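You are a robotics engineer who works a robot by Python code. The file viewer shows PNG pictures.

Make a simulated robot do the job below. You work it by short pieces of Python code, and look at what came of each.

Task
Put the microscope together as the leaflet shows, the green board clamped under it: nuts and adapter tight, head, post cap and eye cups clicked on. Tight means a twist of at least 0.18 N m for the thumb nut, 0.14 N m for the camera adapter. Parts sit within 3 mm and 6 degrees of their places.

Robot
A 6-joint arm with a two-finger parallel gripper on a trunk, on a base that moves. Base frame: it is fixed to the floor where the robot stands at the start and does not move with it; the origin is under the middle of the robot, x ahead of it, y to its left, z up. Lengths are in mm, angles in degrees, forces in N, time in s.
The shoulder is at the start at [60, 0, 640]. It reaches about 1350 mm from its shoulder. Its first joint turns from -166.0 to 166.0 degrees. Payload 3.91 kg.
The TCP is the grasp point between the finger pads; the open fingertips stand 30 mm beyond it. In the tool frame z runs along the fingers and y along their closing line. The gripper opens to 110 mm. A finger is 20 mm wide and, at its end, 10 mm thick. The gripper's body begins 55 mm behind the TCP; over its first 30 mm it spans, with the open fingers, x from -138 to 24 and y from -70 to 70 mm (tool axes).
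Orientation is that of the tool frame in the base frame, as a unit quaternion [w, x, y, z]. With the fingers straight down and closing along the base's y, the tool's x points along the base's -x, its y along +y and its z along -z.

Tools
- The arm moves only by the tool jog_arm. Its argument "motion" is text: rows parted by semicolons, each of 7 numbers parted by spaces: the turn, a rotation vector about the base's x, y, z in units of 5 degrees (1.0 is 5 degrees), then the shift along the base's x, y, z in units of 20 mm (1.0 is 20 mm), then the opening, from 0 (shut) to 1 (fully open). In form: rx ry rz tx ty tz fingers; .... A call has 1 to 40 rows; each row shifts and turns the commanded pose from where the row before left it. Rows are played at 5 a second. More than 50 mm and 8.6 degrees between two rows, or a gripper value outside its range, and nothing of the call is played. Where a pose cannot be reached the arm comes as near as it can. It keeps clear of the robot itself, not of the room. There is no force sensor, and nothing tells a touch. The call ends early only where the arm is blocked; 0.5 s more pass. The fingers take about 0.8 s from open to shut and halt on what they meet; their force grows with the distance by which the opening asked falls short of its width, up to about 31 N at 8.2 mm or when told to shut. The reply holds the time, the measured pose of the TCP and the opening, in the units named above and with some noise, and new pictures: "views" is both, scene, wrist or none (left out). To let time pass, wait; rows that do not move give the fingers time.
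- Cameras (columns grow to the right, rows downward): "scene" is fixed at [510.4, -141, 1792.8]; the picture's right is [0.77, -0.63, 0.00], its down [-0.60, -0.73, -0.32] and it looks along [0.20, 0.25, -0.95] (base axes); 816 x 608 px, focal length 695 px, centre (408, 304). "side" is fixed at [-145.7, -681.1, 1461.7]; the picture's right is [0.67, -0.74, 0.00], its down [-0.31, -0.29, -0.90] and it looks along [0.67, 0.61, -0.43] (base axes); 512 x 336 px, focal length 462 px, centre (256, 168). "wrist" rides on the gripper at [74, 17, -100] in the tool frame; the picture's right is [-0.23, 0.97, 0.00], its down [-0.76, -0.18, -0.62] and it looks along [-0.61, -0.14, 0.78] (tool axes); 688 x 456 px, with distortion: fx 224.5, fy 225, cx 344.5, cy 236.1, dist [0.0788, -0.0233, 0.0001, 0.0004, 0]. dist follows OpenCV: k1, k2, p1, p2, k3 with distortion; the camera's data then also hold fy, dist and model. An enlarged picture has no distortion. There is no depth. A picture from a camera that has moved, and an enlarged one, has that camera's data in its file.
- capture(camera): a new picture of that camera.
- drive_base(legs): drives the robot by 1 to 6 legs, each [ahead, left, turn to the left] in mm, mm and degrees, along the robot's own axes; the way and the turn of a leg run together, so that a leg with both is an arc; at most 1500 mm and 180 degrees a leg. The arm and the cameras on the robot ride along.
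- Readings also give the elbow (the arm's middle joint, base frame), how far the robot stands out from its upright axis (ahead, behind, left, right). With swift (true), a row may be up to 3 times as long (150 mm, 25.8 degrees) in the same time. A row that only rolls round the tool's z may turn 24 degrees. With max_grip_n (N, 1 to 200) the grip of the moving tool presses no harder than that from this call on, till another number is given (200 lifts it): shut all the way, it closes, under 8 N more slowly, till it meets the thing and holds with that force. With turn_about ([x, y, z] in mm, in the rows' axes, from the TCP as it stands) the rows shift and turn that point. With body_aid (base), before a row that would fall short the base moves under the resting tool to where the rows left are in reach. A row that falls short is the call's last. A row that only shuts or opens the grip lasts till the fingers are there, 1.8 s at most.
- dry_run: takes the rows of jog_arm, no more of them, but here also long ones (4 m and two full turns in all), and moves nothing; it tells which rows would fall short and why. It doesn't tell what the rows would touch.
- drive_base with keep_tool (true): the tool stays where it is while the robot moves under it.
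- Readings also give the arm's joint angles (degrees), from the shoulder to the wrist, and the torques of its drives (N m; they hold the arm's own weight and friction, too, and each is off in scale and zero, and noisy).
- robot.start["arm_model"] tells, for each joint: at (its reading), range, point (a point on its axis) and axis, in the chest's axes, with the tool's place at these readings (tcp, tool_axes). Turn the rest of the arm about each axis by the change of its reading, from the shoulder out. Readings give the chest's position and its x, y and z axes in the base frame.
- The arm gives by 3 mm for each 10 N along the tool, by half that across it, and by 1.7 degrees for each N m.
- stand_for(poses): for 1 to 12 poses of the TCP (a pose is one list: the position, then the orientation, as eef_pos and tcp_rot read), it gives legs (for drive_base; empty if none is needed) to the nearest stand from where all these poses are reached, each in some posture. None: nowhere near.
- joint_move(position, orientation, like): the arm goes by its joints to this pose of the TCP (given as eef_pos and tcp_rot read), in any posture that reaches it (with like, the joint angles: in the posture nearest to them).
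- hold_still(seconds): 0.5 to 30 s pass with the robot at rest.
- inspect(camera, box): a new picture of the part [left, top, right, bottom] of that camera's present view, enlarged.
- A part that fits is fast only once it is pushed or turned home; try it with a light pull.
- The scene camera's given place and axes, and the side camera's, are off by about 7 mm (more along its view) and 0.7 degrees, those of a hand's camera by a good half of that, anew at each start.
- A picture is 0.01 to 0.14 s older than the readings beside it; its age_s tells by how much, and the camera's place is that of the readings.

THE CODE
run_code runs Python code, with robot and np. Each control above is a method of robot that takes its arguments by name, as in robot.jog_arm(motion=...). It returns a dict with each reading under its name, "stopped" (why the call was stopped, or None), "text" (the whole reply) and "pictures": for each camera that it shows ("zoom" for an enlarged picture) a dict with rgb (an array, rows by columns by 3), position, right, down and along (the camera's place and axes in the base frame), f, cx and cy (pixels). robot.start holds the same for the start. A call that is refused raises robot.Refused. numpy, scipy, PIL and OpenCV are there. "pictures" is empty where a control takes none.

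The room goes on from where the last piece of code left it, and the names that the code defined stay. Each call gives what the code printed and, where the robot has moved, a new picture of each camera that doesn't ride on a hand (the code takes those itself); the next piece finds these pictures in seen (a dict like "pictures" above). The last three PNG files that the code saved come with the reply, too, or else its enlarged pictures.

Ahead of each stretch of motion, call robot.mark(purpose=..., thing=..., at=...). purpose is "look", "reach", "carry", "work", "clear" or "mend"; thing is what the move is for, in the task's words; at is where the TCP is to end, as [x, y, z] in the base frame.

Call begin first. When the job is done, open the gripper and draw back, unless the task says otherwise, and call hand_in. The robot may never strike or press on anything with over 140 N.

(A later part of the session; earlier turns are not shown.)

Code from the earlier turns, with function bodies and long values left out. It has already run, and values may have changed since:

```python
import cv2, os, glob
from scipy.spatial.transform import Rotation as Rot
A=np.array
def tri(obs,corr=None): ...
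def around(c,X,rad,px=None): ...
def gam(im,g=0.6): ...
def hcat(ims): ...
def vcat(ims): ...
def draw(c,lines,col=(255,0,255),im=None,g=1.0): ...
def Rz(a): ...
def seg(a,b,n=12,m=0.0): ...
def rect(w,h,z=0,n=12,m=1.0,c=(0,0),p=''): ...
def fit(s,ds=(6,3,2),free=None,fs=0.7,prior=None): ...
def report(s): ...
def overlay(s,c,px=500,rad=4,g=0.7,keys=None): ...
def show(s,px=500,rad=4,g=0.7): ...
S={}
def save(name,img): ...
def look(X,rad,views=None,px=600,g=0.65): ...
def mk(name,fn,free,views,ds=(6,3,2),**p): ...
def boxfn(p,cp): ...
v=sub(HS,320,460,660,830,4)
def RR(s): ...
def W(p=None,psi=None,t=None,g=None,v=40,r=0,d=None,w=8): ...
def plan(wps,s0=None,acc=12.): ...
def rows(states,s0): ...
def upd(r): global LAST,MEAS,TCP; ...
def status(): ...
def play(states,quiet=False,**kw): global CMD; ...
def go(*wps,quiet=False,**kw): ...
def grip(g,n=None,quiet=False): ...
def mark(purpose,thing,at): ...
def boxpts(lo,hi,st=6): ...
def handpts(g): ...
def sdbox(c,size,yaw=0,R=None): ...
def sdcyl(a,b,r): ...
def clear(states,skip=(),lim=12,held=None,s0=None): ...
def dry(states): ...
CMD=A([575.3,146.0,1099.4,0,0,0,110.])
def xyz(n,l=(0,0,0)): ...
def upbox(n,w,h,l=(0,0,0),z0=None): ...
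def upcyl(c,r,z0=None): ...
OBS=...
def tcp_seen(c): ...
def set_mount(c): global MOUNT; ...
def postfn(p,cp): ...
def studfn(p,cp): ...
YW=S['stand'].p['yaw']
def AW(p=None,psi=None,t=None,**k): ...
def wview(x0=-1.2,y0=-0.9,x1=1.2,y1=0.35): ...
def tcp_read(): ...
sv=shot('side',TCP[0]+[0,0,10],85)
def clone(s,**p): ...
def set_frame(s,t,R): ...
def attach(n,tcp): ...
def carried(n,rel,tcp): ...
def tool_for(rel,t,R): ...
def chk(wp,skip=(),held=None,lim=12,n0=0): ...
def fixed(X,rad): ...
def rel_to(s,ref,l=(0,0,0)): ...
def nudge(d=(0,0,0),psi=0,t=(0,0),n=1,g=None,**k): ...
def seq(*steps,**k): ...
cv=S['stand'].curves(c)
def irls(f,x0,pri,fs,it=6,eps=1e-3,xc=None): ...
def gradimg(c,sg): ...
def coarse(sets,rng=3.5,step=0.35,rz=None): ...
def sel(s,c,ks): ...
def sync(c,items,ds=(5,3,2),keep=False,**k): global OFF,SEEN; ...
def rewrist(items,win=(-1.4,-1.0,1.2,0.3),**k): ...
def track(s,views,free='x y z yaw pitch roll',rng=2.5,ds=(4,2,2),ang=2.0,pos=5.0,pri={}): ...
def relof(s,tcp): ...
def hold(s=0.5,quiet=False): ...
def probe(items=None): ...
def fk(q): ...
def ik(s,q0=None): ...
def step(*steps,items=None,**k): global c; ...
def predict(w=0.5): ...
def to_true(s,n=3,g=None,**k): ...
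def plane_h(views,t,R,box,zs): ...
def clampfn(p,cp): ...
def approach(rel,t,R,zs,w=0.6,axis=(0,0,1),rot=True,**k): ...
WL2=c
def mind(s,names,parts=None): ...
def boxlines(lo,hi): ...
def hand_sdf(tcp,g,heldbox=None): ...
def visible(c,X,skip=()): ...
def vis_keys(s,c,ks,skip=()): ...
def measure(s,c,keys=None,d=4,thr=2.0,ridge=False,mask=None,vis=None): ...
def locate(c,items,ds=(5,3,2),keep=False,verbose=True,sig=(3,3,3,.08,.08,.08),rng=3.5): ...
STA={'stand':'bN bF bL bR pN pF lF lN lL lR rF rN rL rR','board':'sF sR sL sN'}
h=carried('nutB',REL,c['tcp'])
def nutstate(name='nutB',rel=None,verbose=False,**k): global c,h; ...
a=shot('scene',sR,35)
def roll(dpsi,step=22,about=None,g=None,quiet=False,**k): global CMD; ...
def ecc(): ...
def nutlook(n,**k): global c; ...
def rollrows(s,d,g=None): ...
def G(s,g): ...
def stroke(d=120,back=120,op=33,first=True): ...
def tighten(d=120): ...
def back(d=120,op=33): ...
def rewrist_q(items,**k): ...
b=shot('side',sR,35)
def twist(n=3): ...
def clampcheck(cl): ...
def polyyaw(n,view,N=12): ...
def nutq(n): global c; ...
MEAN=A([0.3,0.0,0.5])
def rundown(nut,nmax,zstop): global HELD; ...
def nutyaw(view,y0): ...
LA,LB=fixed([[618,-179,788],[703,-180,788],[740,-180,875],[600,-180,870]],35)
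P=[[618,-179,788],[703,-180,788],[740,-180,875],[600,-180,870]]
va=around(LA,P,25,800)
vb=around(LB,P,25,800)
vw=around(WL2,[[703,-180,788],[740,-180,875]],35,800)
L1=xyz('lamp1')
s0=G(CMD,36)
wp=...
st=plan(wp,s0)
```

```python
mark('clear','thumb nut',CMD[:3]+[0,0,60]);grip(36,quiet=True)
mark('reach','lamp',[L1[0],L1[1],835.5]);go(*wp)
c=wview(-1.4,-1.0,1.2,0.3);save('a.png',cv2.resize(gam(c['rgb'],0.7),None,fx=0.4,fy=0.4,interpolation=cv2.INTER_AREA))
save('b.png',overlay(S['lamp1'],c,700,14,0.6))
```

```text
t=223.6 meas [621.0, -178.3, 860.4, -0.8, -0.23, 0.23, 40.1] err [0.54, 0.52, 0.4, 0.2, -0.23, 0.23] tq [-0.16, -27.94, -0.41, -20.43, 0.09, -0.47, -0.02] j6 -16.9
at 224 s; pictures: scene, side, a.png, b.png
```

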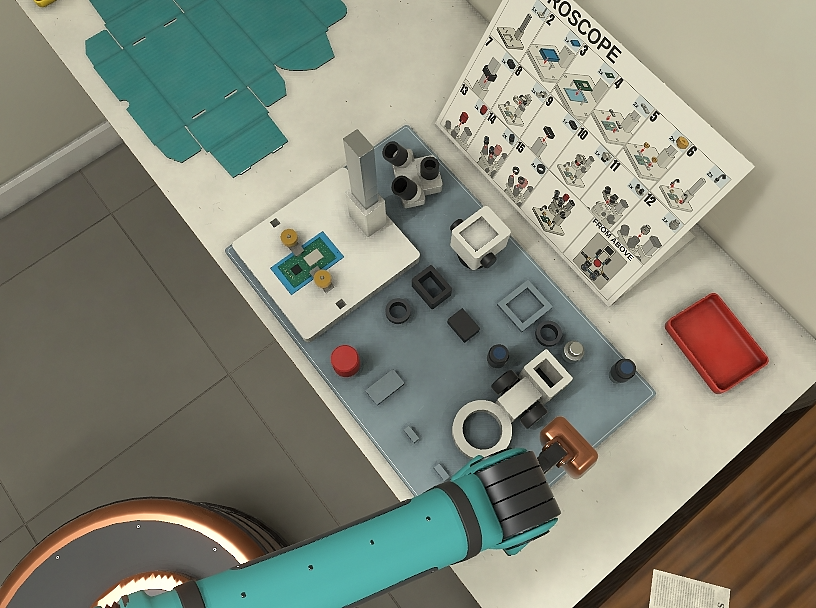

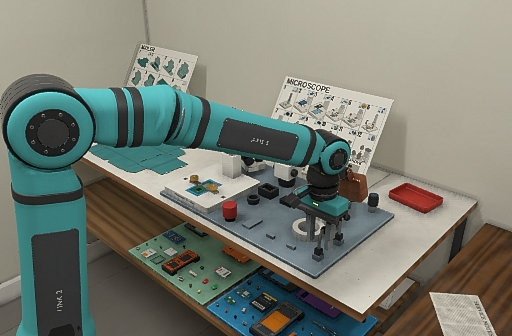

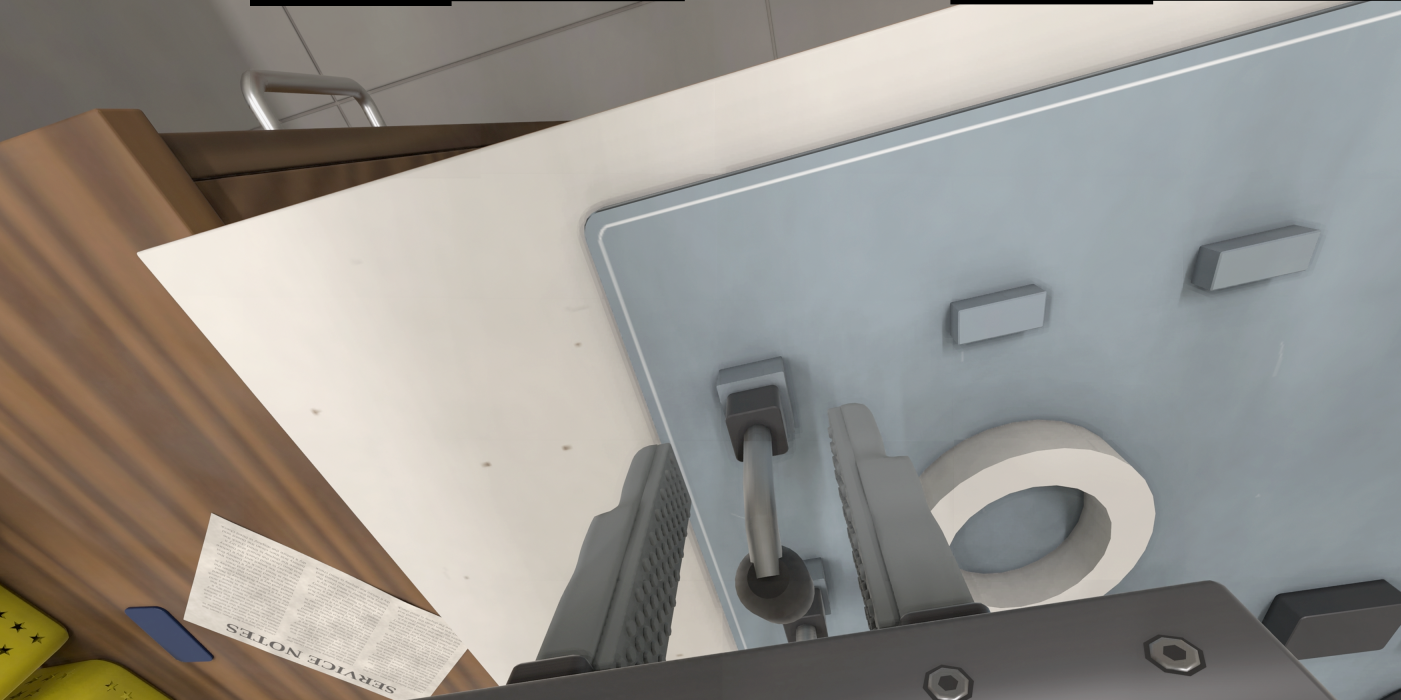

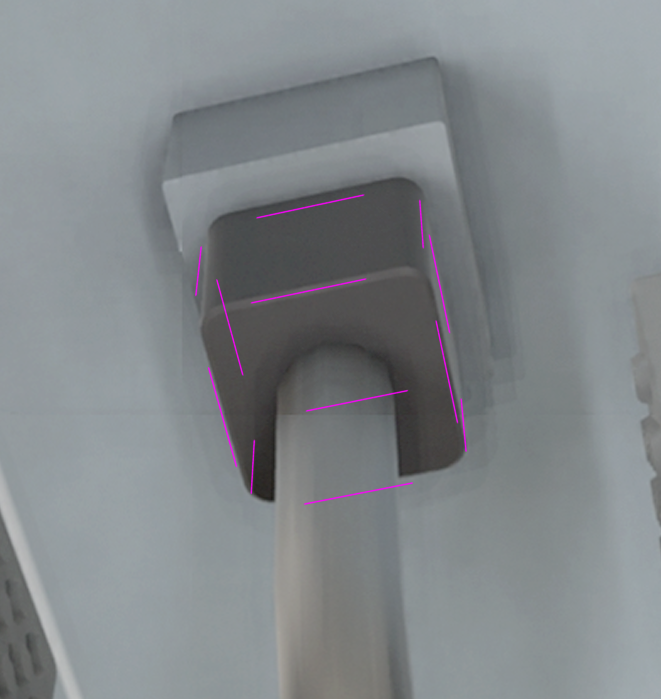

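```python
print(list(S['mat'].curves(c)))
def lampfn(p,cp):
    w=p['w']/2;t=p['t'];d=rect(p['w'],p['w'],0,10,2.5,p='o');d.update(rect(p['w'],p['w'],-t,10,2.5,p='b'))
    d['f1']=seg([w,-5.8,0],[w,-4.6,0],3);d['f2']=seg([w,4.6,0],[w,5.8,0],3)
    q=p['pw']/2;d.update(rect(p['pw'],p['pw'],-p['pt'],8,1.5,p='p'))
    for k,(a,b) in dict(FL=(1,1),FR=(1,-1),NL=(-1,1),NR=(-1,-1)).items(): d['q'+k]=seg([a*q,b*q,-t-1],[a*q,b*q,-p['pt']+1],8)
    return d
for nm in('lamp1','lamp2'):
    S[nm].fn=lampfn;S[nm].p.update(pw=12,pt=28,w=16);S[nm].obs=[]
sync(c,{'mat':None,'car':'ri'})
l=clone(S['lamp1']);track(l,[(c,'oN oL oR bN f1 f2'),(LA,'oL oR oN')],'x y z yaw t',rng=0,ds=(6,3,2));save('b.png',show(l,600,6,0.6))
```

```text
['F', 'N', 'L', 'R']
view k [-0.31  0.47  0.29  0.03 -0.1  -0.02] sd [0.21 0.21 0.09] mat:30/0.12 car:46/0.55
seen [ 620.06 -179.69  860.35   -0.73   -0.08    0.15   40.1 ] seen-meas [-0.94 -1.39 -0.05  0.07  0.15 -0.08] seen-cmd [-0.4  -0.87  0.35  0.27 -0.08  0.15]
x=620.76(0.09) y=-179.27(0.04) z=816.09(0.22) yaw=-0.95(0.32) t=15.26(0.14) | wrist:40/0.06 scene:30/1.93
at 224 s; pictures: b.png
```

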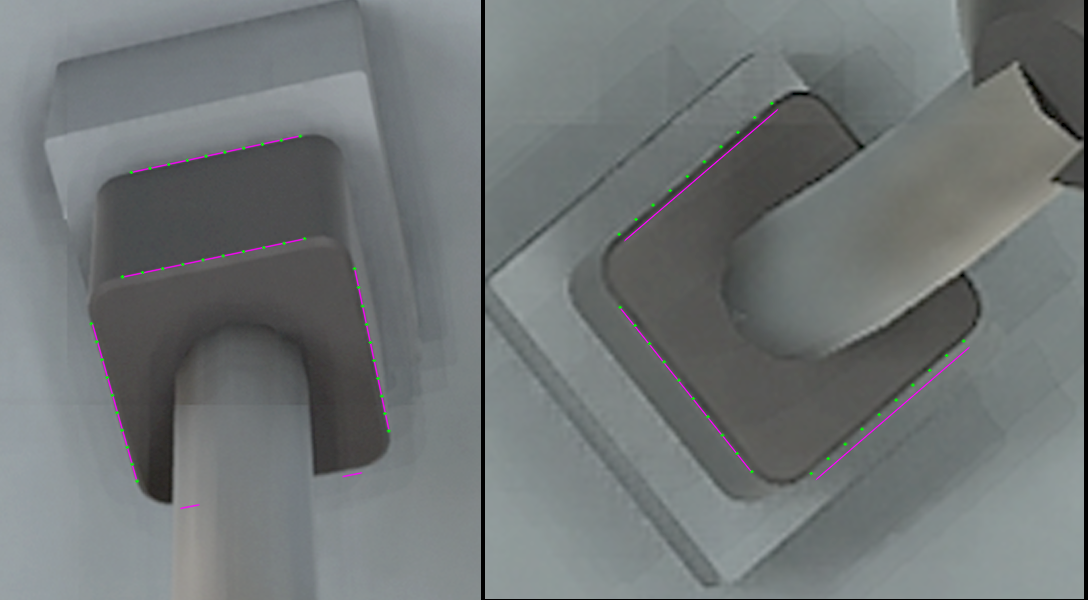

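```python
for nm in('lamp1','lamp2'): S[nm].p.update(t=15.25)
S['lamp1'].p.update(x=l.p['x'],y=l.p['y'])
go(W(CMD[:3]+[0.4,0.1,835-SEEN[2]],psi=CMD[3]-0.3,g=26,v=14));grip(0)
c=wview(-1.4,-1.0,1.2,0.3);sync(c,{'mat':None,'car':'ri'})
l=clone(S['lamp1']);track(l,[(c,'oN oL oR bN')],'x y z yaw',rng=0,ds=(6,3,2));REL=relof(l,c['tcp']);print(REL[0].round(2),Rot.from_matrix(REL[1]).as_euler('ZYX',degrees=True).round(2));save('b.png',overlay(l,c,700,12,0.6))
```

```text
t=224.7 meas [621.7, -178.7, 834.8, -1.26, 0.0, 0.11, 26.1] err [0.84, 0.02, 0.15, 0.04, 0.0, 0.11] tq [1.21, -29.11, -0.74, -20.13, 0.14, -0.65, -0.04] j6 -16.4 
t=225.2 meas [621.6, -178.6, 834.6, -1.15, -0.23, -0.11, 15.1] err [0.74, 0.12, -0.05, 0.15, -0.23, -0.11] tq [-0.21, -28.46, -0.78, -19.94, 0.23, -0.4, -0.04] j6 -16.2 
view k [ 0.18 -0.25  0.    0.02 -0.01  0.09] sd [0.18 0.22 0.08] mat:20/0.16 car:32/0.44
seen [ 622.02 -178.16  834.33   -1.2    -0.21    0.02   15.1 ] seen-meas [ 0.42  0.44 -0.27 -0.05  0.02  0.14] seen-cmd [ 1.16  0.56 -0.33  0.1  -0.21  0.02]
x=622.12(0.26) y=-179.41(0.10) z=813.93(0.52) yaw=-0.85(0.43) | wrist:31/0.22
[-0.13 -1.18 20.4 ] [ 179.66    0.02 -179.79]
at 225 s; pictures: scene, side, b.png
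```

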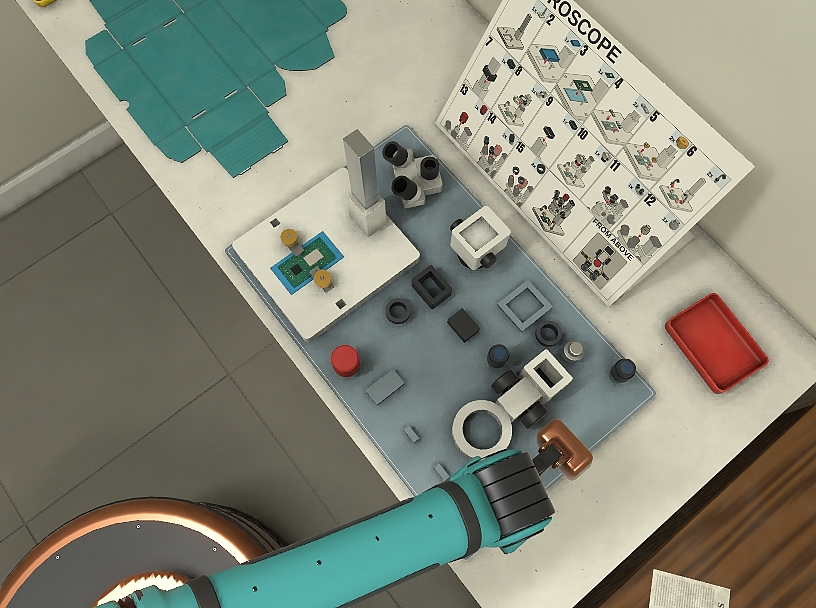

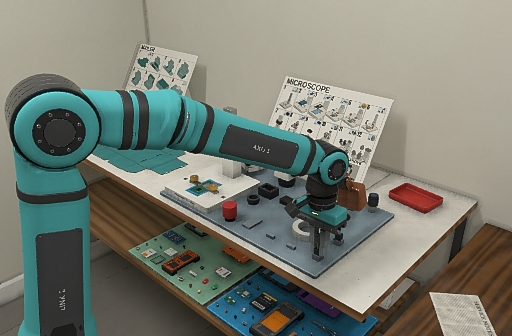

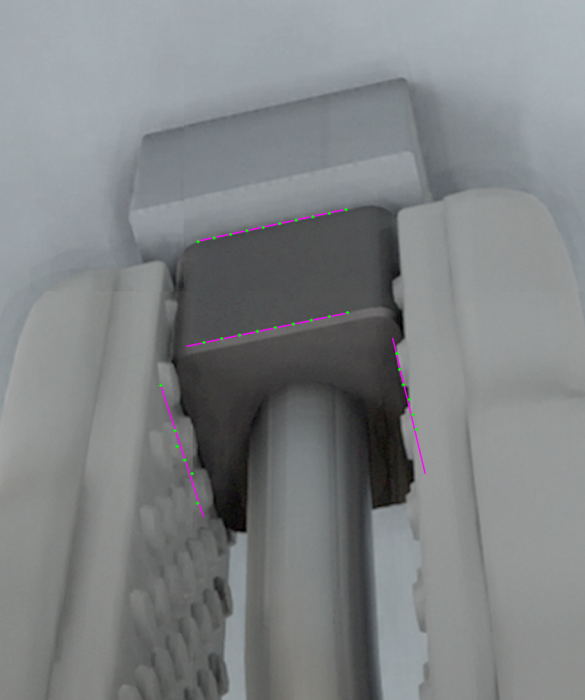

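```python
l=clone(S['lamp1']);l.p['y']=c['tcp'][0][1];track(l,[(c,'oN bN')],'x',rng=0,ds=(6,3,2));REL=relof(l,c['tcp']);REL=(A([REL[0][0],0,REL[0][2]]),np.diag([-1.,1,-1]));print(REL[0])
for k in('lamp1.a','lamp1.h'): OBS.pop(k)
LAMP=np.r_[boxpts([-8,-8,-15],[8,8,0],4),boxpts([-6,-6,-28],[6,6,-15],4),boxpts([8,-10,26],[40,10,52],5)]
def heldpts(P,rel): return P@rel[1].T+rel[0]
HP=(heldpts(LAMP,REL),16)
skL=xyz('stand',(0,86,0));skR=xyz('stand',(0,-86,0))
e=tool_for(REL,skL+[0,0,28+4],Rz(YW-90));print(e)
p0=CMD[:3].copy()
wp=[W(d=(0,0,20),v=10),W(d=(0,0,75),v=35,r=35),W((615,60,940),psi=-75,r=60,v=45),W((e[0],e[1]-20,925),psi=e[3],r=30,v=45),W((e[0]-0.3,e[1],895),v=20,r=10),W(e[:3]-MEAN,v=14)]
st=plan(wp);clear(st,lim=30,held=HP,skip=('mat',));print(len(st));dry(st)
```

```text
x=621.05(0.04) | wrist:20/0.65
[ 0.96119722  0.         18.32680099]
[657.19405442 349.5922767  858.33562001 -91.00417473   0.           0.           0.        ]
clearance: held-stand 3.6@[657, 350, 858, -91], fing-nutL 19.7@[657, 350, 858, -91], fing-stand 19.9@[657, 350, 858, -91], fing-clL 21.6@[657, 350, 858, -91], held-nutL 21.8@[657, 350, 861, -91], held-clL 22.0@[657, 350, 858, -91], copper-lamp2.h 22.8@[621, -179, 838, -1], copper-lamp2.a 29.8@[621, -179, 838, -1]
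24
every row is in reach
at 225 s; pictures: scene, side
```

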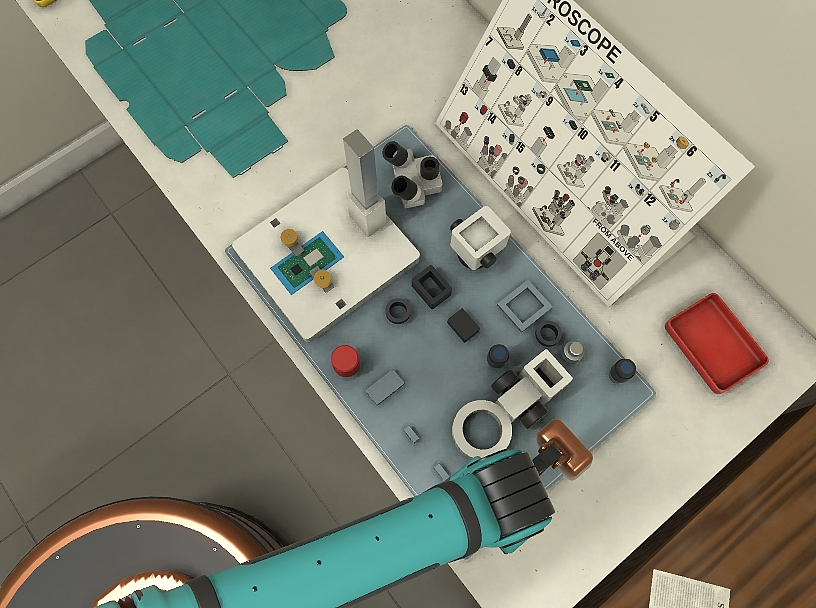

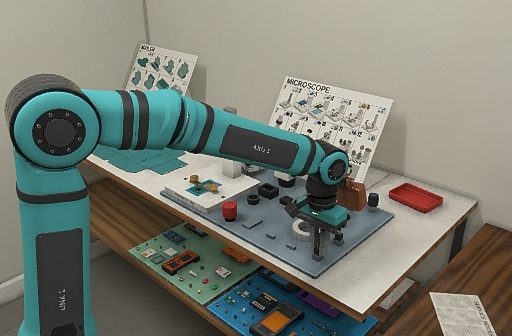

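```python
mark('carry','lamp',[e[0],e[1],842.5]);play(st)
HELD=([1,0,32],[16,16,28])
c=rewrist(STA);h=carried('lamp1',REL,c['tcp'])
cv=h.curves(c);sv=S['stand'].curves(c)
v=around(c,[skL,skL+[0,0,30]],16,800)
save('a.png',hcat([draw(v,[cv[k] for k in 'oN bN pN qNL qNR'.split()]+[sv[k] for k in 'lF lN lL lR'.split()],g=0.6),gam(v['rgb'],0.6)]))
a,b=fixed([skL,skL+[0,0,80]],25);save('b.png',look([skL,skL+[0,0,80]],25,[a,b],600))
```

```text
Traceback (most recent call last):
  File "code117", line 1, in <module>
    mark('carry','lamp',[e[0],e[1],842.5]);play(st)
                                           ~~~~^^^^
Refused: row 7 steps farther than a row can; nothing moved
at 225 s; pictures: scene, side
```

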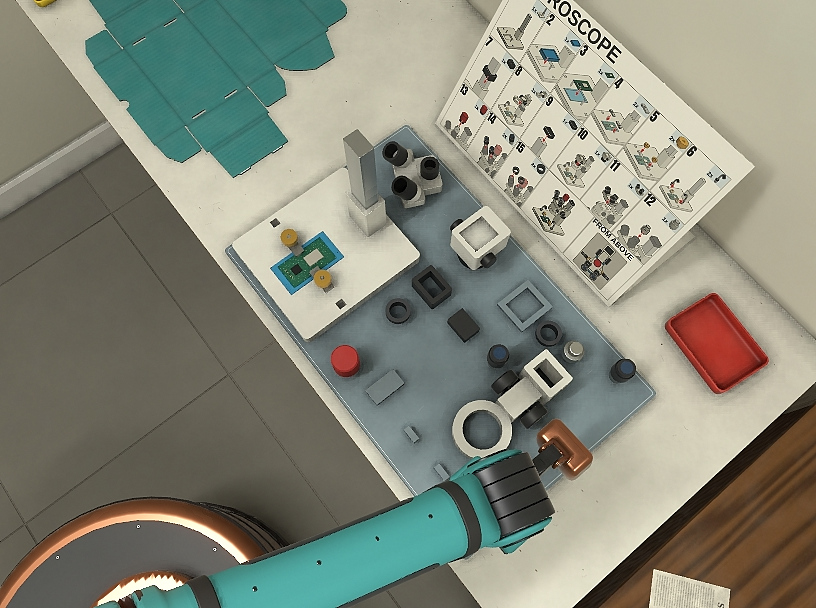

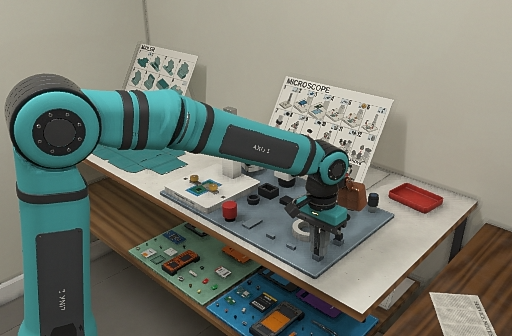

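```python
for w_ in wp: w_['v']=min(w_['v'],40)
go(*wp)
HELD=([1,0,32],[16,16,28])
c=rewrist(STA);h=carried('lamp1',REL,c['tcp'])
cv=h.curves(c);sv=S['stand'].curves(c)
v=around(c,[skL,skL+[0,0,30]],16,800)
save('a.png',hcat([draw(v,[cv[k] for k in 'oN bN pN qNL qNR'.split()]+[sv[k] for k in 'lF lN lL lR'.split()],g=0.6),gam(v['rgb'],0.6)]))
a,b=fixed([skL,skL+[0,0,80]],25);save('b.png',look([skL,skL+[0,0,80]],25,[a,b],600))
```

```text
t=231.2 meas [658.3, 350.8, 856.5, -90.97, -0.08, 0.41, 15.0] err [1.41, 1.21, -1.34, 0.03, -0.08, 0.41] tq [0.7, -38.53, -0.9, -20.04, -0.04, -0.26, -0.15] j6 121.3 
view k [ 1.93  2.1   0.07 -0.01  0.03 -0.08] sd [0.2  0.18 0.08] stand:46/0.11
seen [658.59 350.39 856.53 -90.83  -0.11   0.3   15.  ] seen-meas [ 0.29 -0.41  0.03  0.15 -0.03 -0.11] seen-cmd [ 1.7   0.8  -1.3   0.18 -0.11  0.3 ]
at 231 s; pictures: scene, side, a.png, b.png
```

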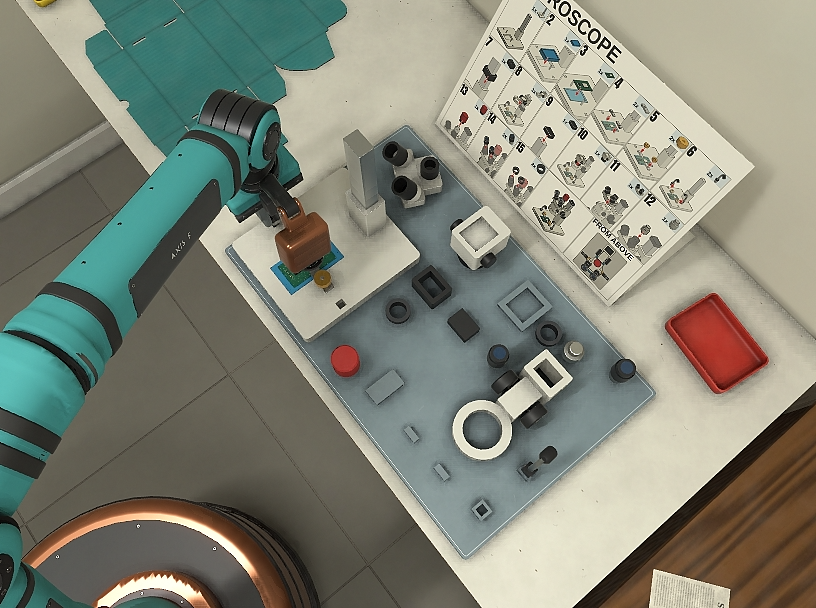

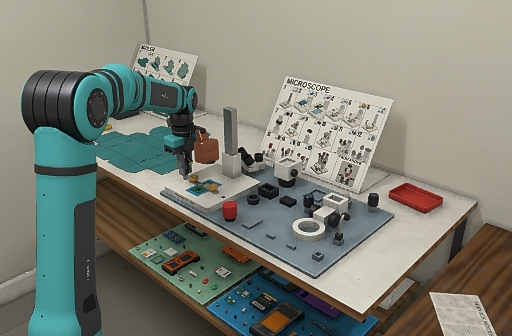

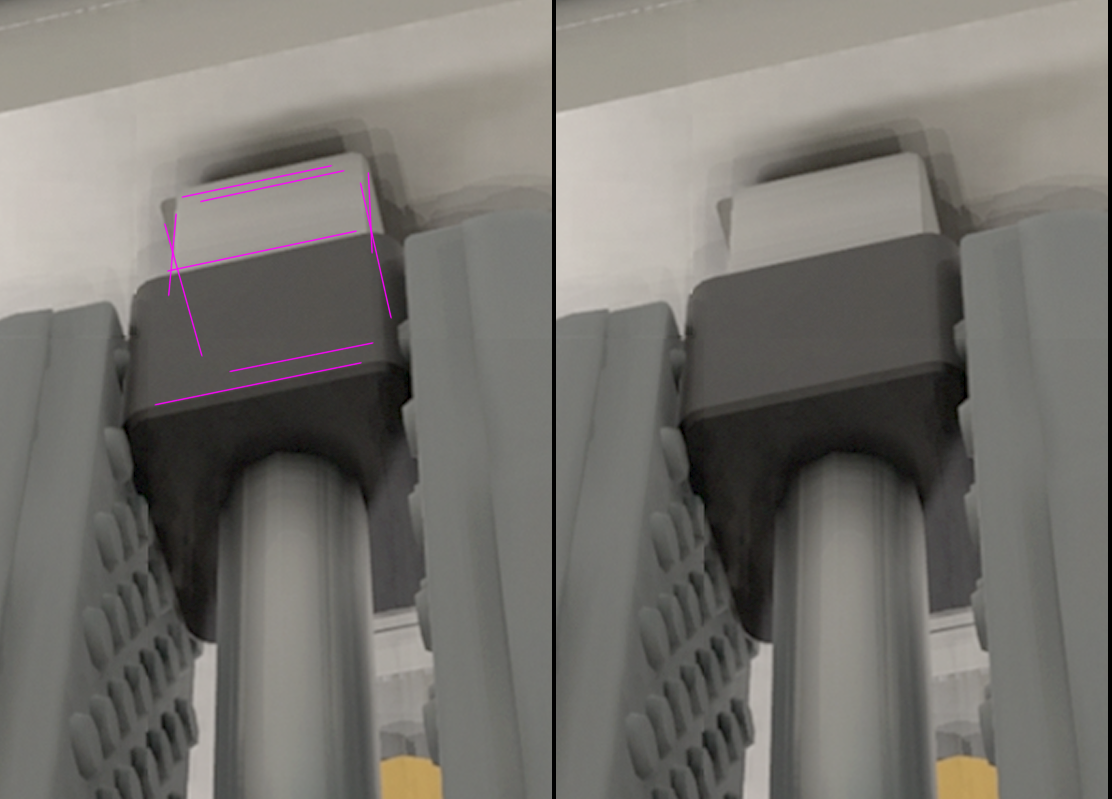

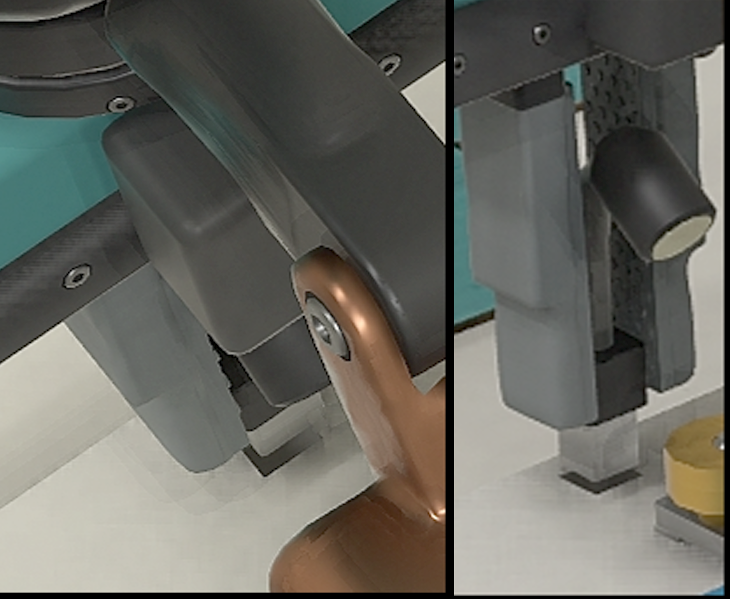

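```python
h=carried('lamp1',REL,c['tcp'])
track(h,[(c,'oN bN pN qNL qNR'),(b,'pF pR qFL qNR')],'x y z yaw pitch pt pw',rng=0,ds=(10,5,3,2),pri=dict(pitch=0.5,pw=0.3,yaw=0.5))
print(rel_to(h,S['stand'],(0,0,-h.p['pt'])),relof(h,c['tcp'])[0])
sv=S['stand'];ims=[]
for vv in (c,b,a):
    v=around(vv,[skL,skL+[0,0,15]],12,600);cv=h.curves(vv);s_=sv.curves(vv)
    im=draw(v,[cv[k] for k in ('oN bN pN qNL qNR' if vv is c else 'pF pR qFL qNR').split()],g=0.6);ims.append(draw(v,[s_[k] for k in 'lF lN lL lR'.split()],(0,255,255),im))
save('a.png',hcat(ims))
```

```text
x=658.33(0.06) y=351.58(0.16) z=838.93(0.29) yaw=-90.78(0.31) pitch=-0.78(0.22) pt=31.52(0.26) pw=11.80(0.09) | wrist:38/0.16 side:29/0.97
[  0.94  86.61  -0.6  -89.78  -0.78  -0.3 ] [ 1.22274678 -0.19184766 17.60525933]
at 231 s; pictures: a.png
```

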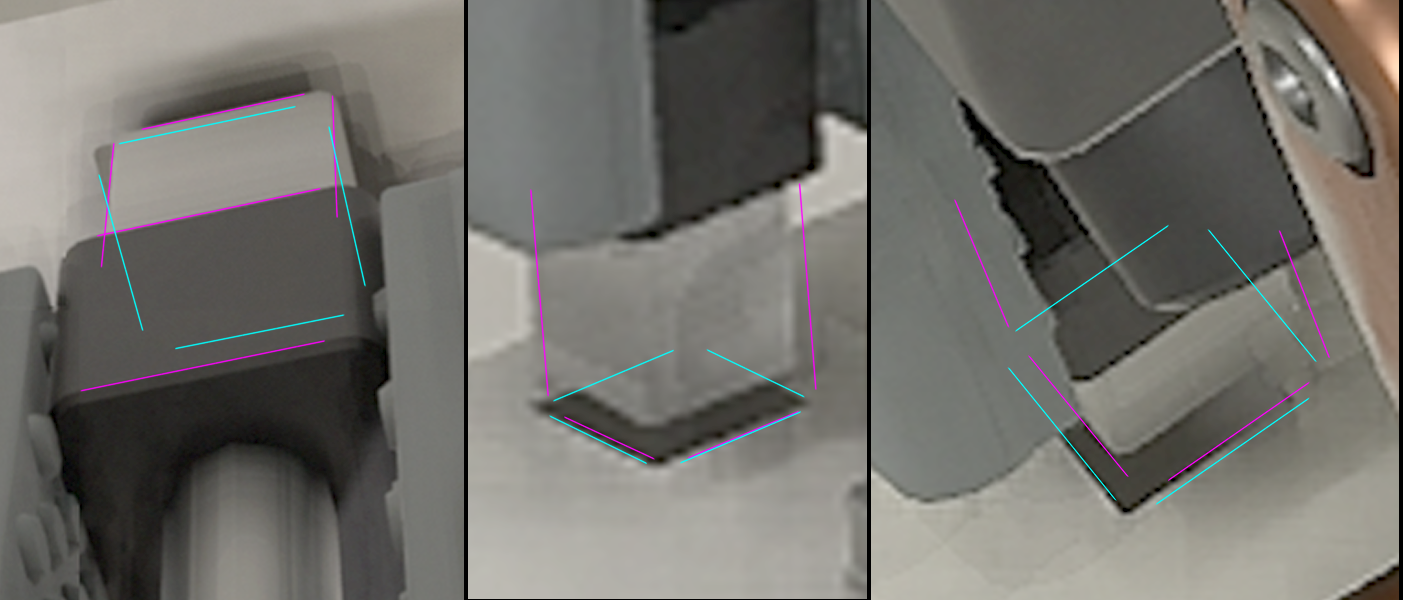

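```python
h=carried('lamp1',REL,c['tcp']);h.p['y']+=0.4;h.p['pt']=28.3
track(h,[(c,'oN bN pN qNL qNR'),(b,'pF pR'),(a,'pF pR')],'x y z yaw pitch pt pw t',rng=0,ds=(4,3,2),pri=dict(pitch=0.7,pw=0.2,yaw=0.5,t=0.3,z=0.5))
print(rel_to(h,S['stand'],(0,0,-h.p['pt'])),relof(h,c['tcp'])[0])
def lampshow(h,sk,views):
  ims=[]
  for vv in views:
    v=around(vv,[sk,sk+[0,0,15]],12,600);cv=h.curves(vv);s_=S['stand'].curves(vv);p='l' if sk is skL else 'r'
    im=draw(v,[cv[k] for k in ('oN bN pN qNL qNR' if vv['name']=='wrist' else 'pF pR pL pN').split()],g=0.6);ims.append(draw(v,[s_[p+k] for k in 'FNLR'],(0,255,255),im))
  return hcat(ims)
save('a.png',lampshow(h,skL,(c,b,a)))
```

```text
x=658.50(0.07) y=351.96(0.31) z=838.21(0.50) yaw=-90.88(0.48) pitch=-0.07(0.68) pt=28.16(0.52) pw=11.68(0.08) t=15.25(0.30) | wrist:15/0.30 side:16/0.36 scene:12/1.35
[  1.11  87.39   2.04 -89.87  -0.07  -0.3 ] [ 1.60244883 -0.02718705 18.32377636]
at 231 s; pictures: a.png
```

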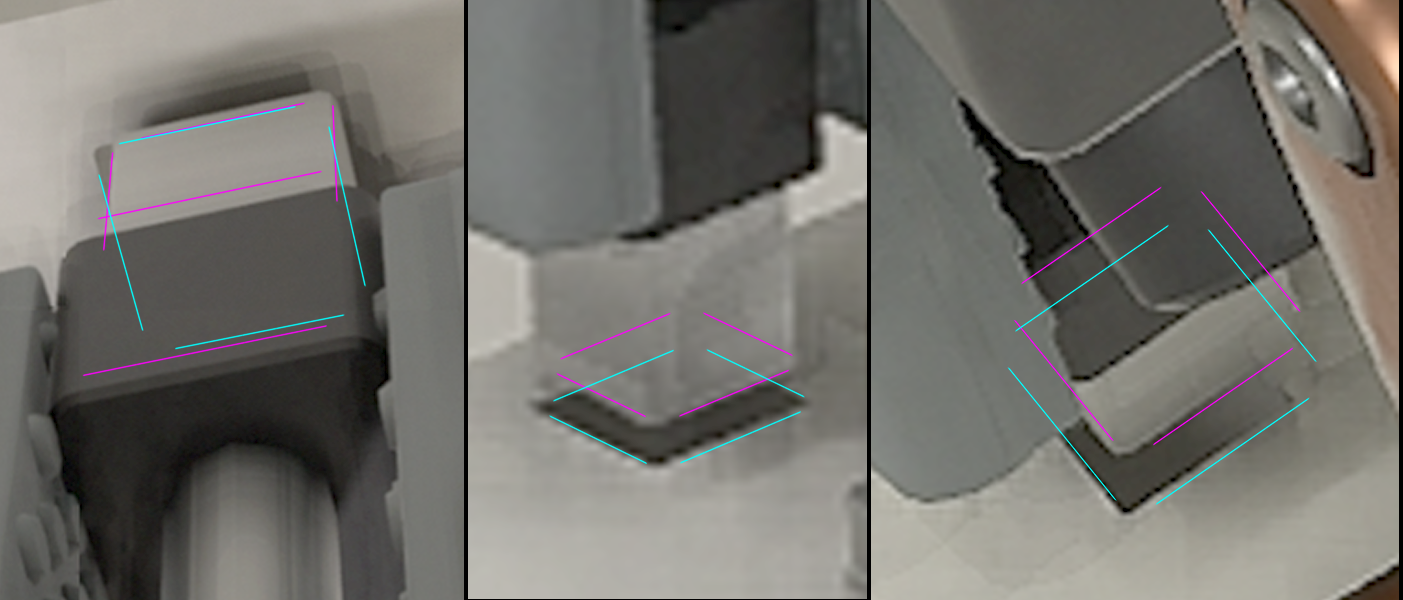

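```python
for nm in('lamp1','lamp2'): S[nm].p.update(t=13.6,pt=27.5,pw=11.9)
h=carried('lamp1',REL,c['tcp']);h.p['y']-=0.15;h.p['pitch']=2.4
track(h,[(c,'oN bN pN qNL qNR'),(b,'pF pR bF'),(a,'pF pR bF')],'x y z yaw pitch pt t',rng=0,ds=(8,4,3,2),pri=dict(pitch=2,pw=0.2,yaw=0.5,t=0.5,z=0.7,pt=0.7))
print(rel_to(h,S['stand'],(0,0,-h.p['pt'])),relof(h,c['tcp'])[0])
save('a.png',lampshow(h,skL,(c,b,a)))
```

```text
x=658.79(0.06) y=351.26(0.07) z=837.86(0.18) yaw=-90.81(0.29) pitch=2.42(0.25) pt=27.79(0.22) t=13.63(0.14) | wrist:36/0.06 side:26/0.14 scene:19/0.22
[  1.42  87.91   2.09 -89.81   2.42  -0.3 ] [ 0.91359401  0.28143721 18.66730489]
at 231 s; pictures: a.png
```

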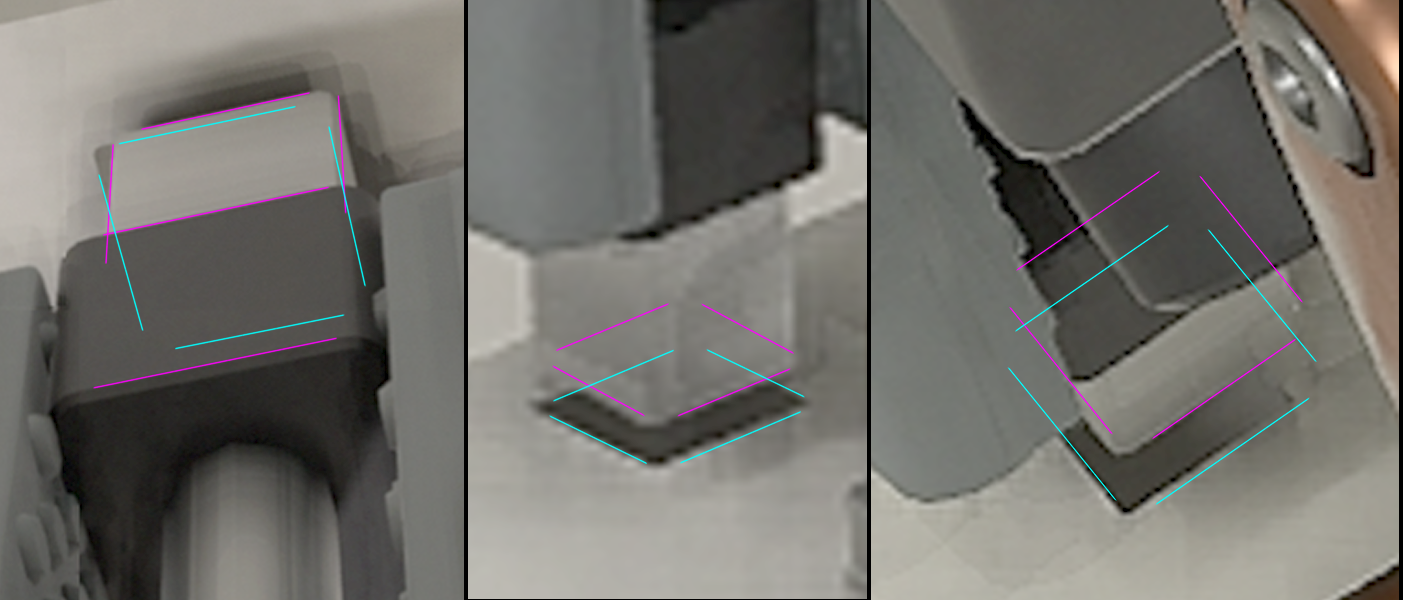

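```python
for nm in('lamp1','lamp2'): S[nm].p.update(t=13.63,pt=27.8,pw=11.9)
REL=relof(h,c['tcp']);REL=(A([REL[0][0],0.1,REL[0][2]]),REL[1])
RL=Rz(YW-90)
def lampstate(name,sk,free='x y z pitch',fx=True):
    global c,h,a,b
    c=rewrist(STA,verbose=False);h=carried(name,REL,c['tcp'])
    track(h,[(c,'oN bN pN qNL qNR')],'x y pitch',rng=0,ds=(4,2),pri=dict(pitch=0.5,x=.3,y=.3))
    r=rel_to(h,S['stand'],(0,0,-h.p['pt']));print('   tip',r,'in hand',relof(h,c['tcp'])[0].round(2));return r
approach(REL,skL+[0,0,27.8],RL,[2.0],w=0.4)
lampstate('lamp1',skL);a,b=fixed([skL,skL+[0,0,20]],18);save('a.png',lampshow(h,skL,(c,b,a)))
```

```text
t=231.8 meas [655.9, 350.7, 856.0, -90.97, -2.59, -0.14, 15.0] err [-0.35, 0.55, -0.72, 0.24, -0.17, 0.11] tq [0.35, -38.42, -0.33, -20.92, 0.02, -0.33, -0.24] j6 122.9 
seen [657.11 350.59 857.14 -90.84  -2.56  -0.2   15.  ] seen-meas [ 1.21 -0.11  1.14  0.14  0.04 -0.06] seen-cmd [ 0.86  0.44  0.42  0.37 -0.13  0.05]
x=657.46(0.06) y=350.65(0.03) pitch=-0.05(0.11) | wrist:36/0.06
   tip [  0.37  86.08   2.64 -89.8   -0.05   0.24] in hand [ 0.91  0.28 18.67]
at 232 s; pictures: scene, side, a.png
```

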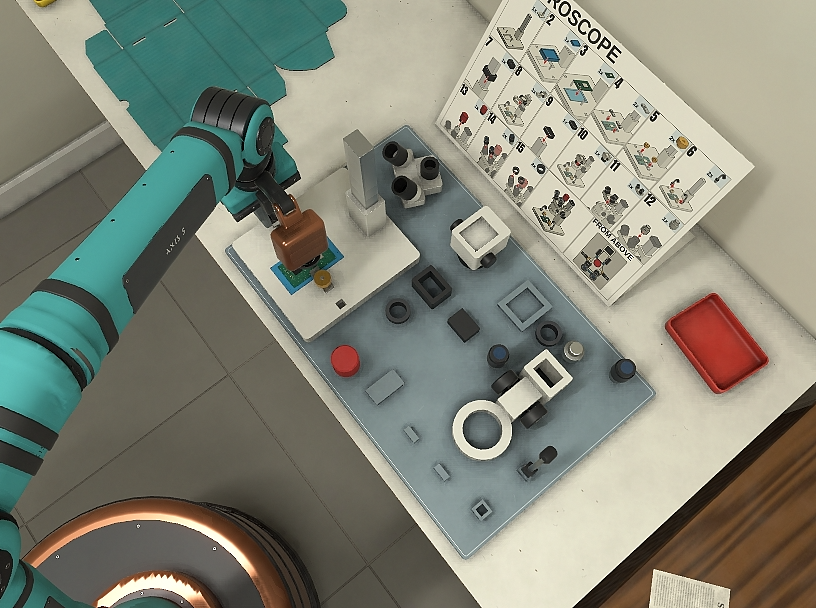

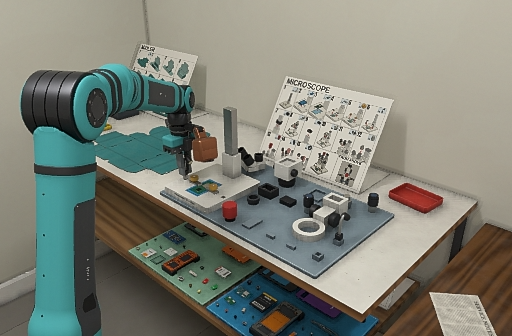

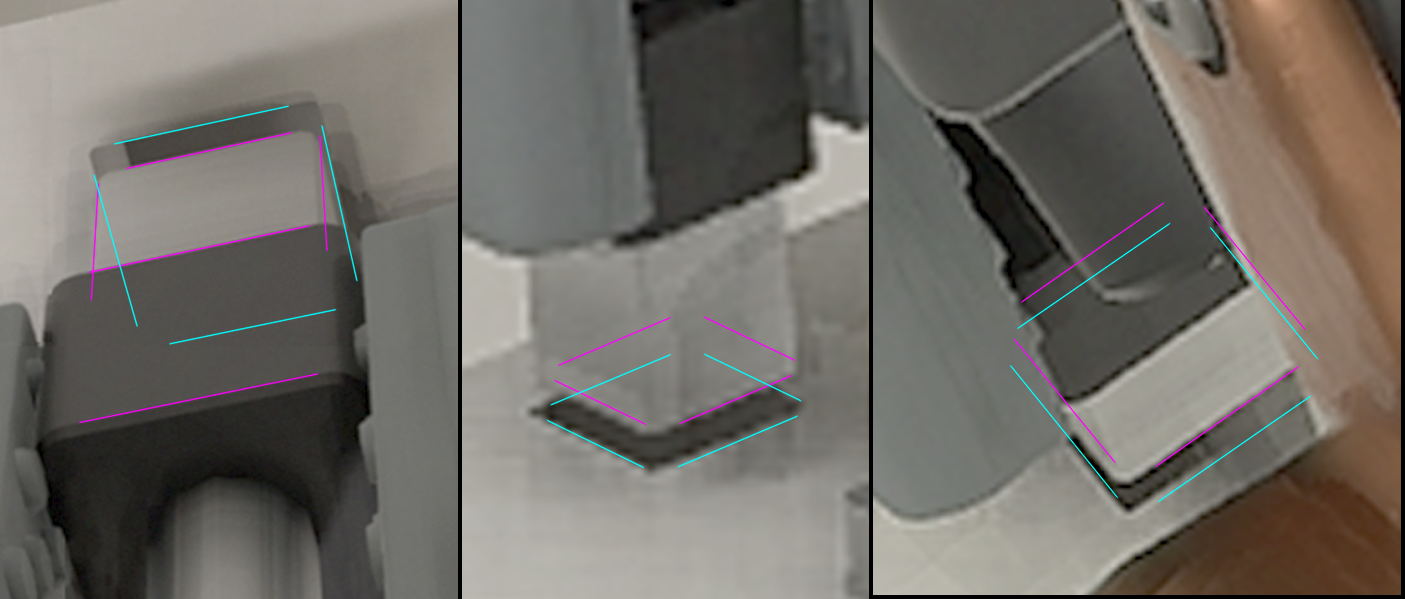

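```python
seq((0,0.05,-3),(0,0,-2.8))
lampstate('lamp1',skL);a,b=fixed([skL,skL+[0,0,20]],18);save('a.png',lampshow(h,skL,(c,b,a)))
```

```text
t=232.6 meas [657.1, 351.7, 851.4, -90.81, -2.43, -0.31, 15.0] err [0.85, 1.5, 0.48, 0.4, -0.01, -0.05] tq [2.21, -38.67, -0.83, -18.44, -0.47, 0.32, -0.05] j6 122.9 
seen [657.17 350.23 851.65 -90.84  -2.35  -0.26  15.  ] seen-meas [ 0.07 -1.47  0.25 -0.03  0.08  0.05] seen-cmd [ 0.92  0.03  0.73  0.36  0.08 -0.  ]
x=657.54(0.05) y=350.38(0.03) pitch=0.36(0.13) | wrist:38/0.23
   tip [  0.48  86.01  -2.85 -89.81   0.36   0.29] in hand [ 0.92  0.28 18.67]
at 233 s; pictures: scene, side, a.png
```

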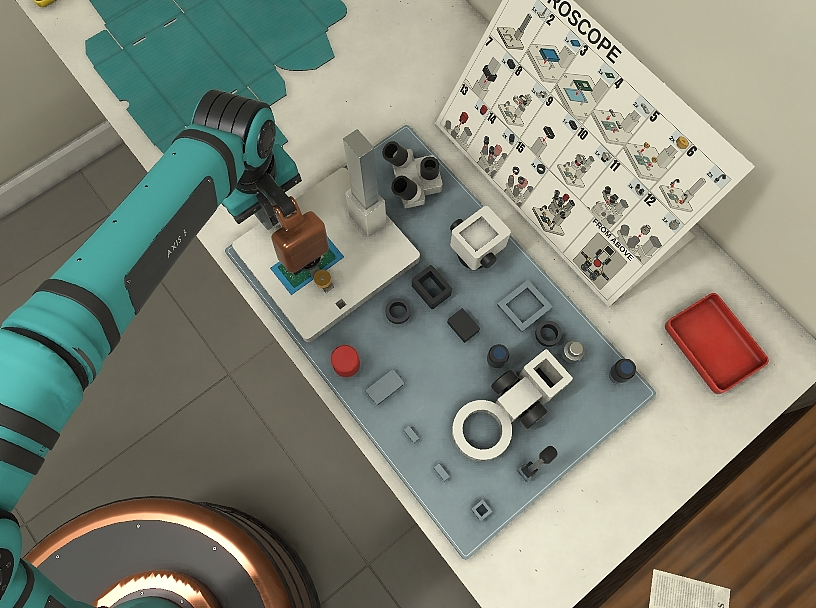

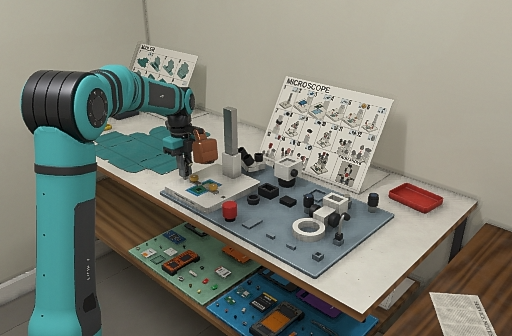

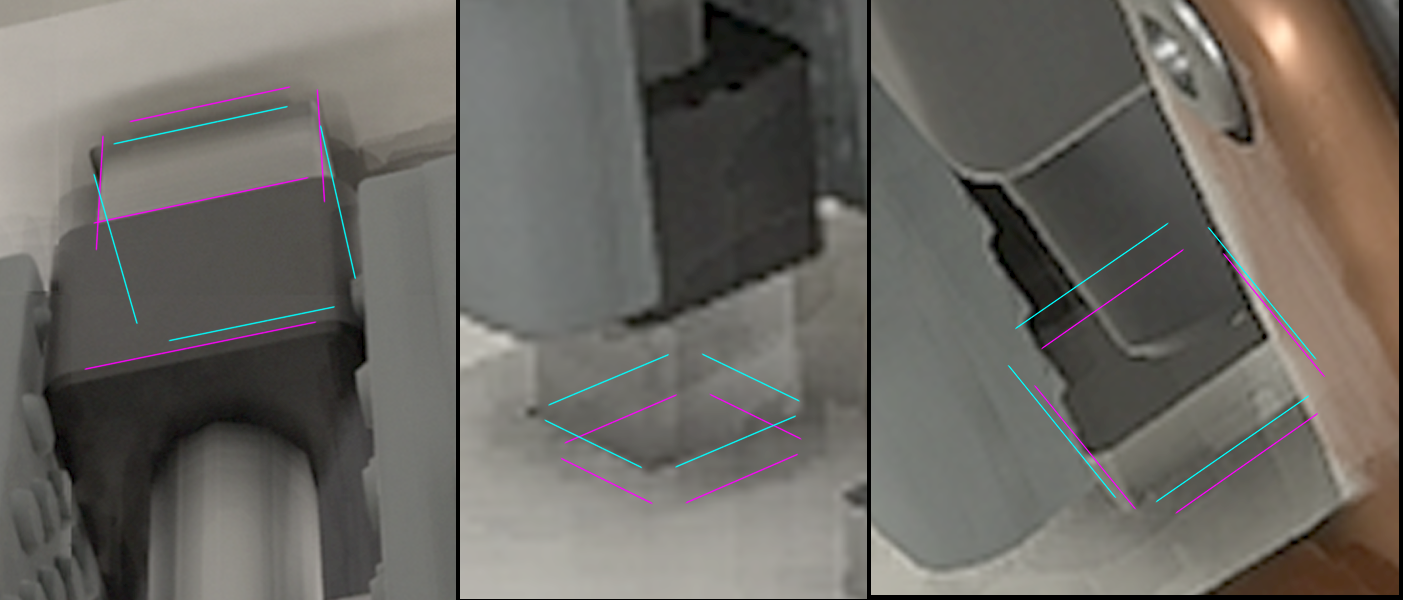

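```python
seq((-0.15,0,-5),(0,0,-5),(0,0,-2.8))
lampstate('lamp1',skL);a,b=fixed([skL,skL+[0,0,20]],18);save('a.png',lampshow(h,skL,(c,b,a)))
```

```text
t=233.6 meas [656.0, 350.0, 841.1, -90.97, -2.43, -0.3, 15.0] err [-0.1, -0.2, 2.98, 0.24, -0.01, -0.05] tq [1.29, -34.17, -1.61, -14.69, -0.54, 0.71, -0.08] j6 123.0 
seen [656.62 350.23 840.66 -90.87  -2.39  -0.39  15.  ] seen-meas [ 0.62  0.23 -0.44  0.1   0.05 -0.08] seen-cmd [ 0.52  0.03  2.54  0.33  0.04 -0.13]
x=656.86(0.30) y=350.38(0.03) pitch=0.32(0.20) | wrist:20/0.06
   tip [ -0.14  85.98 -13.83 -89.83   0.32   0.42] in hand [ 0.93  0.1  18.67]
at 234 s; pictures: scene, side, a.png
```

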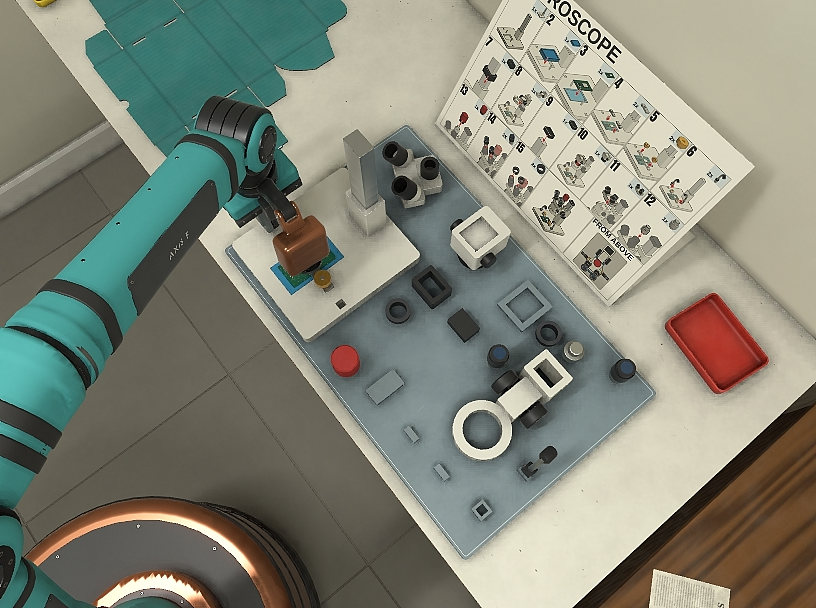

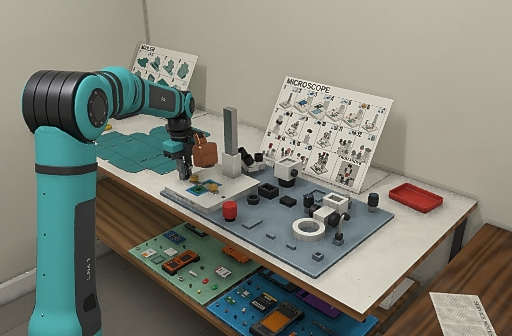

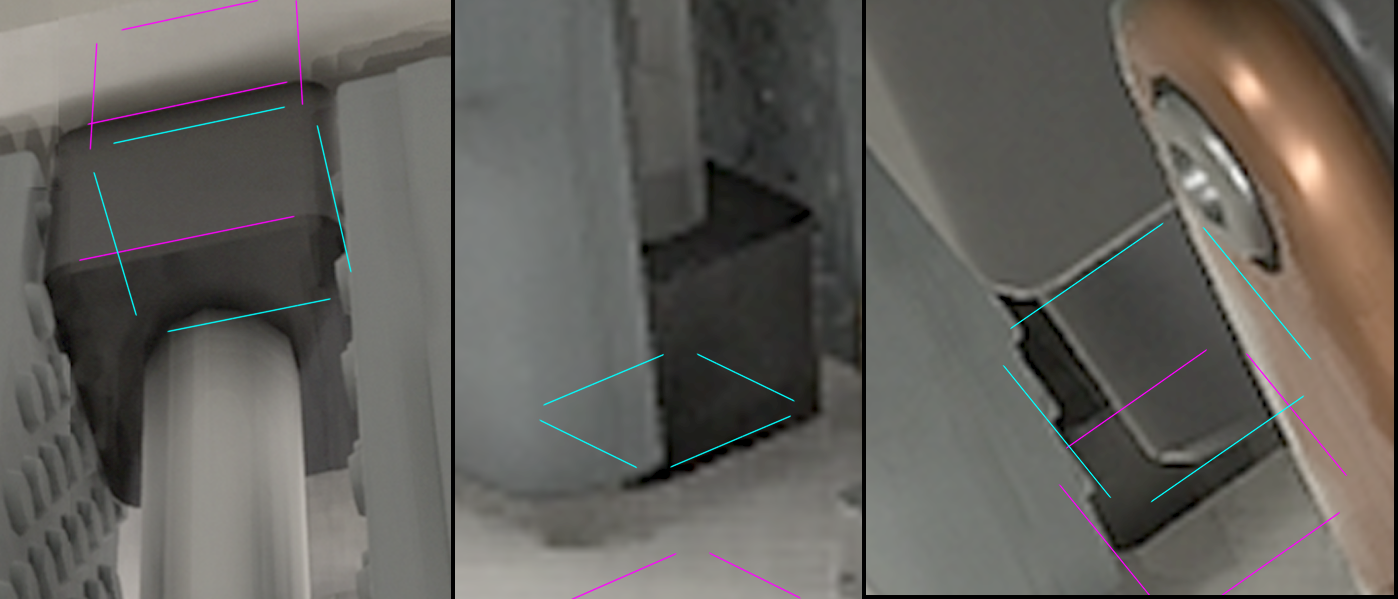

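```python
def lampobs(name,p,yaw):
    R=Rz(yaw);OBS[name+'.a']=sdbox(p+R@A([2,0,33]),[20,16,66],yaw);OBS[name+'.h']=sdbox(p+R@A([24,0,53]),[34,20,28],yaw)
lampobs('lampL',skL,YW-90);S['lampL']=clone(h);HELD=None
L2=xyz('lamp2')
s0=G(CMD,38)+[0,0,1.5,0,0,0,0]
wp=[W(d=(0,0,100),t=(0,0),v=32,r=20),W((640,150,950),psi=-88,r=60,v=40,g=40),W((L2[0]-0.3,L2[1],945),psi=-1,r=25,v=40),W((L2[0]-0.3,L2[1],860),v=22)]
st=plan(wp,s0);clear(st,lim=30,s0=s0,skip=('stand',));print(len(st))
```

```text
clearance: fing-lampL.h 7.7@[656, 350, 844, -91], fing-lamp2.a 9.6@[706, -180, 884, -1], fing-lampL.a 9.7@[656, 350, 844, -91], fing-lamp2.h 10.0@[706, -180, 884, -1], fing-clL 19.2@[656, 350, 844, -91], fing-car.a 19.7@[706, -180, 860, -1], fing-nutL 23.0@[656, 350, 844, -91], body-lampL.h 24.5@[656, 350, 844, -91], fing-car.r 24.7@[706, -180, 860, -1], body-lampL.a 24.9@[656, 350, 844, -91], box-lampL.h 25.1@[656, 350, 844, -91], fing-mat 25.8@[656, 350, 844, -91], box-lampL.a 28.0@[656, 350, 844, -91]
24
at 234 s; pictures: none, as the robot has not moved
```

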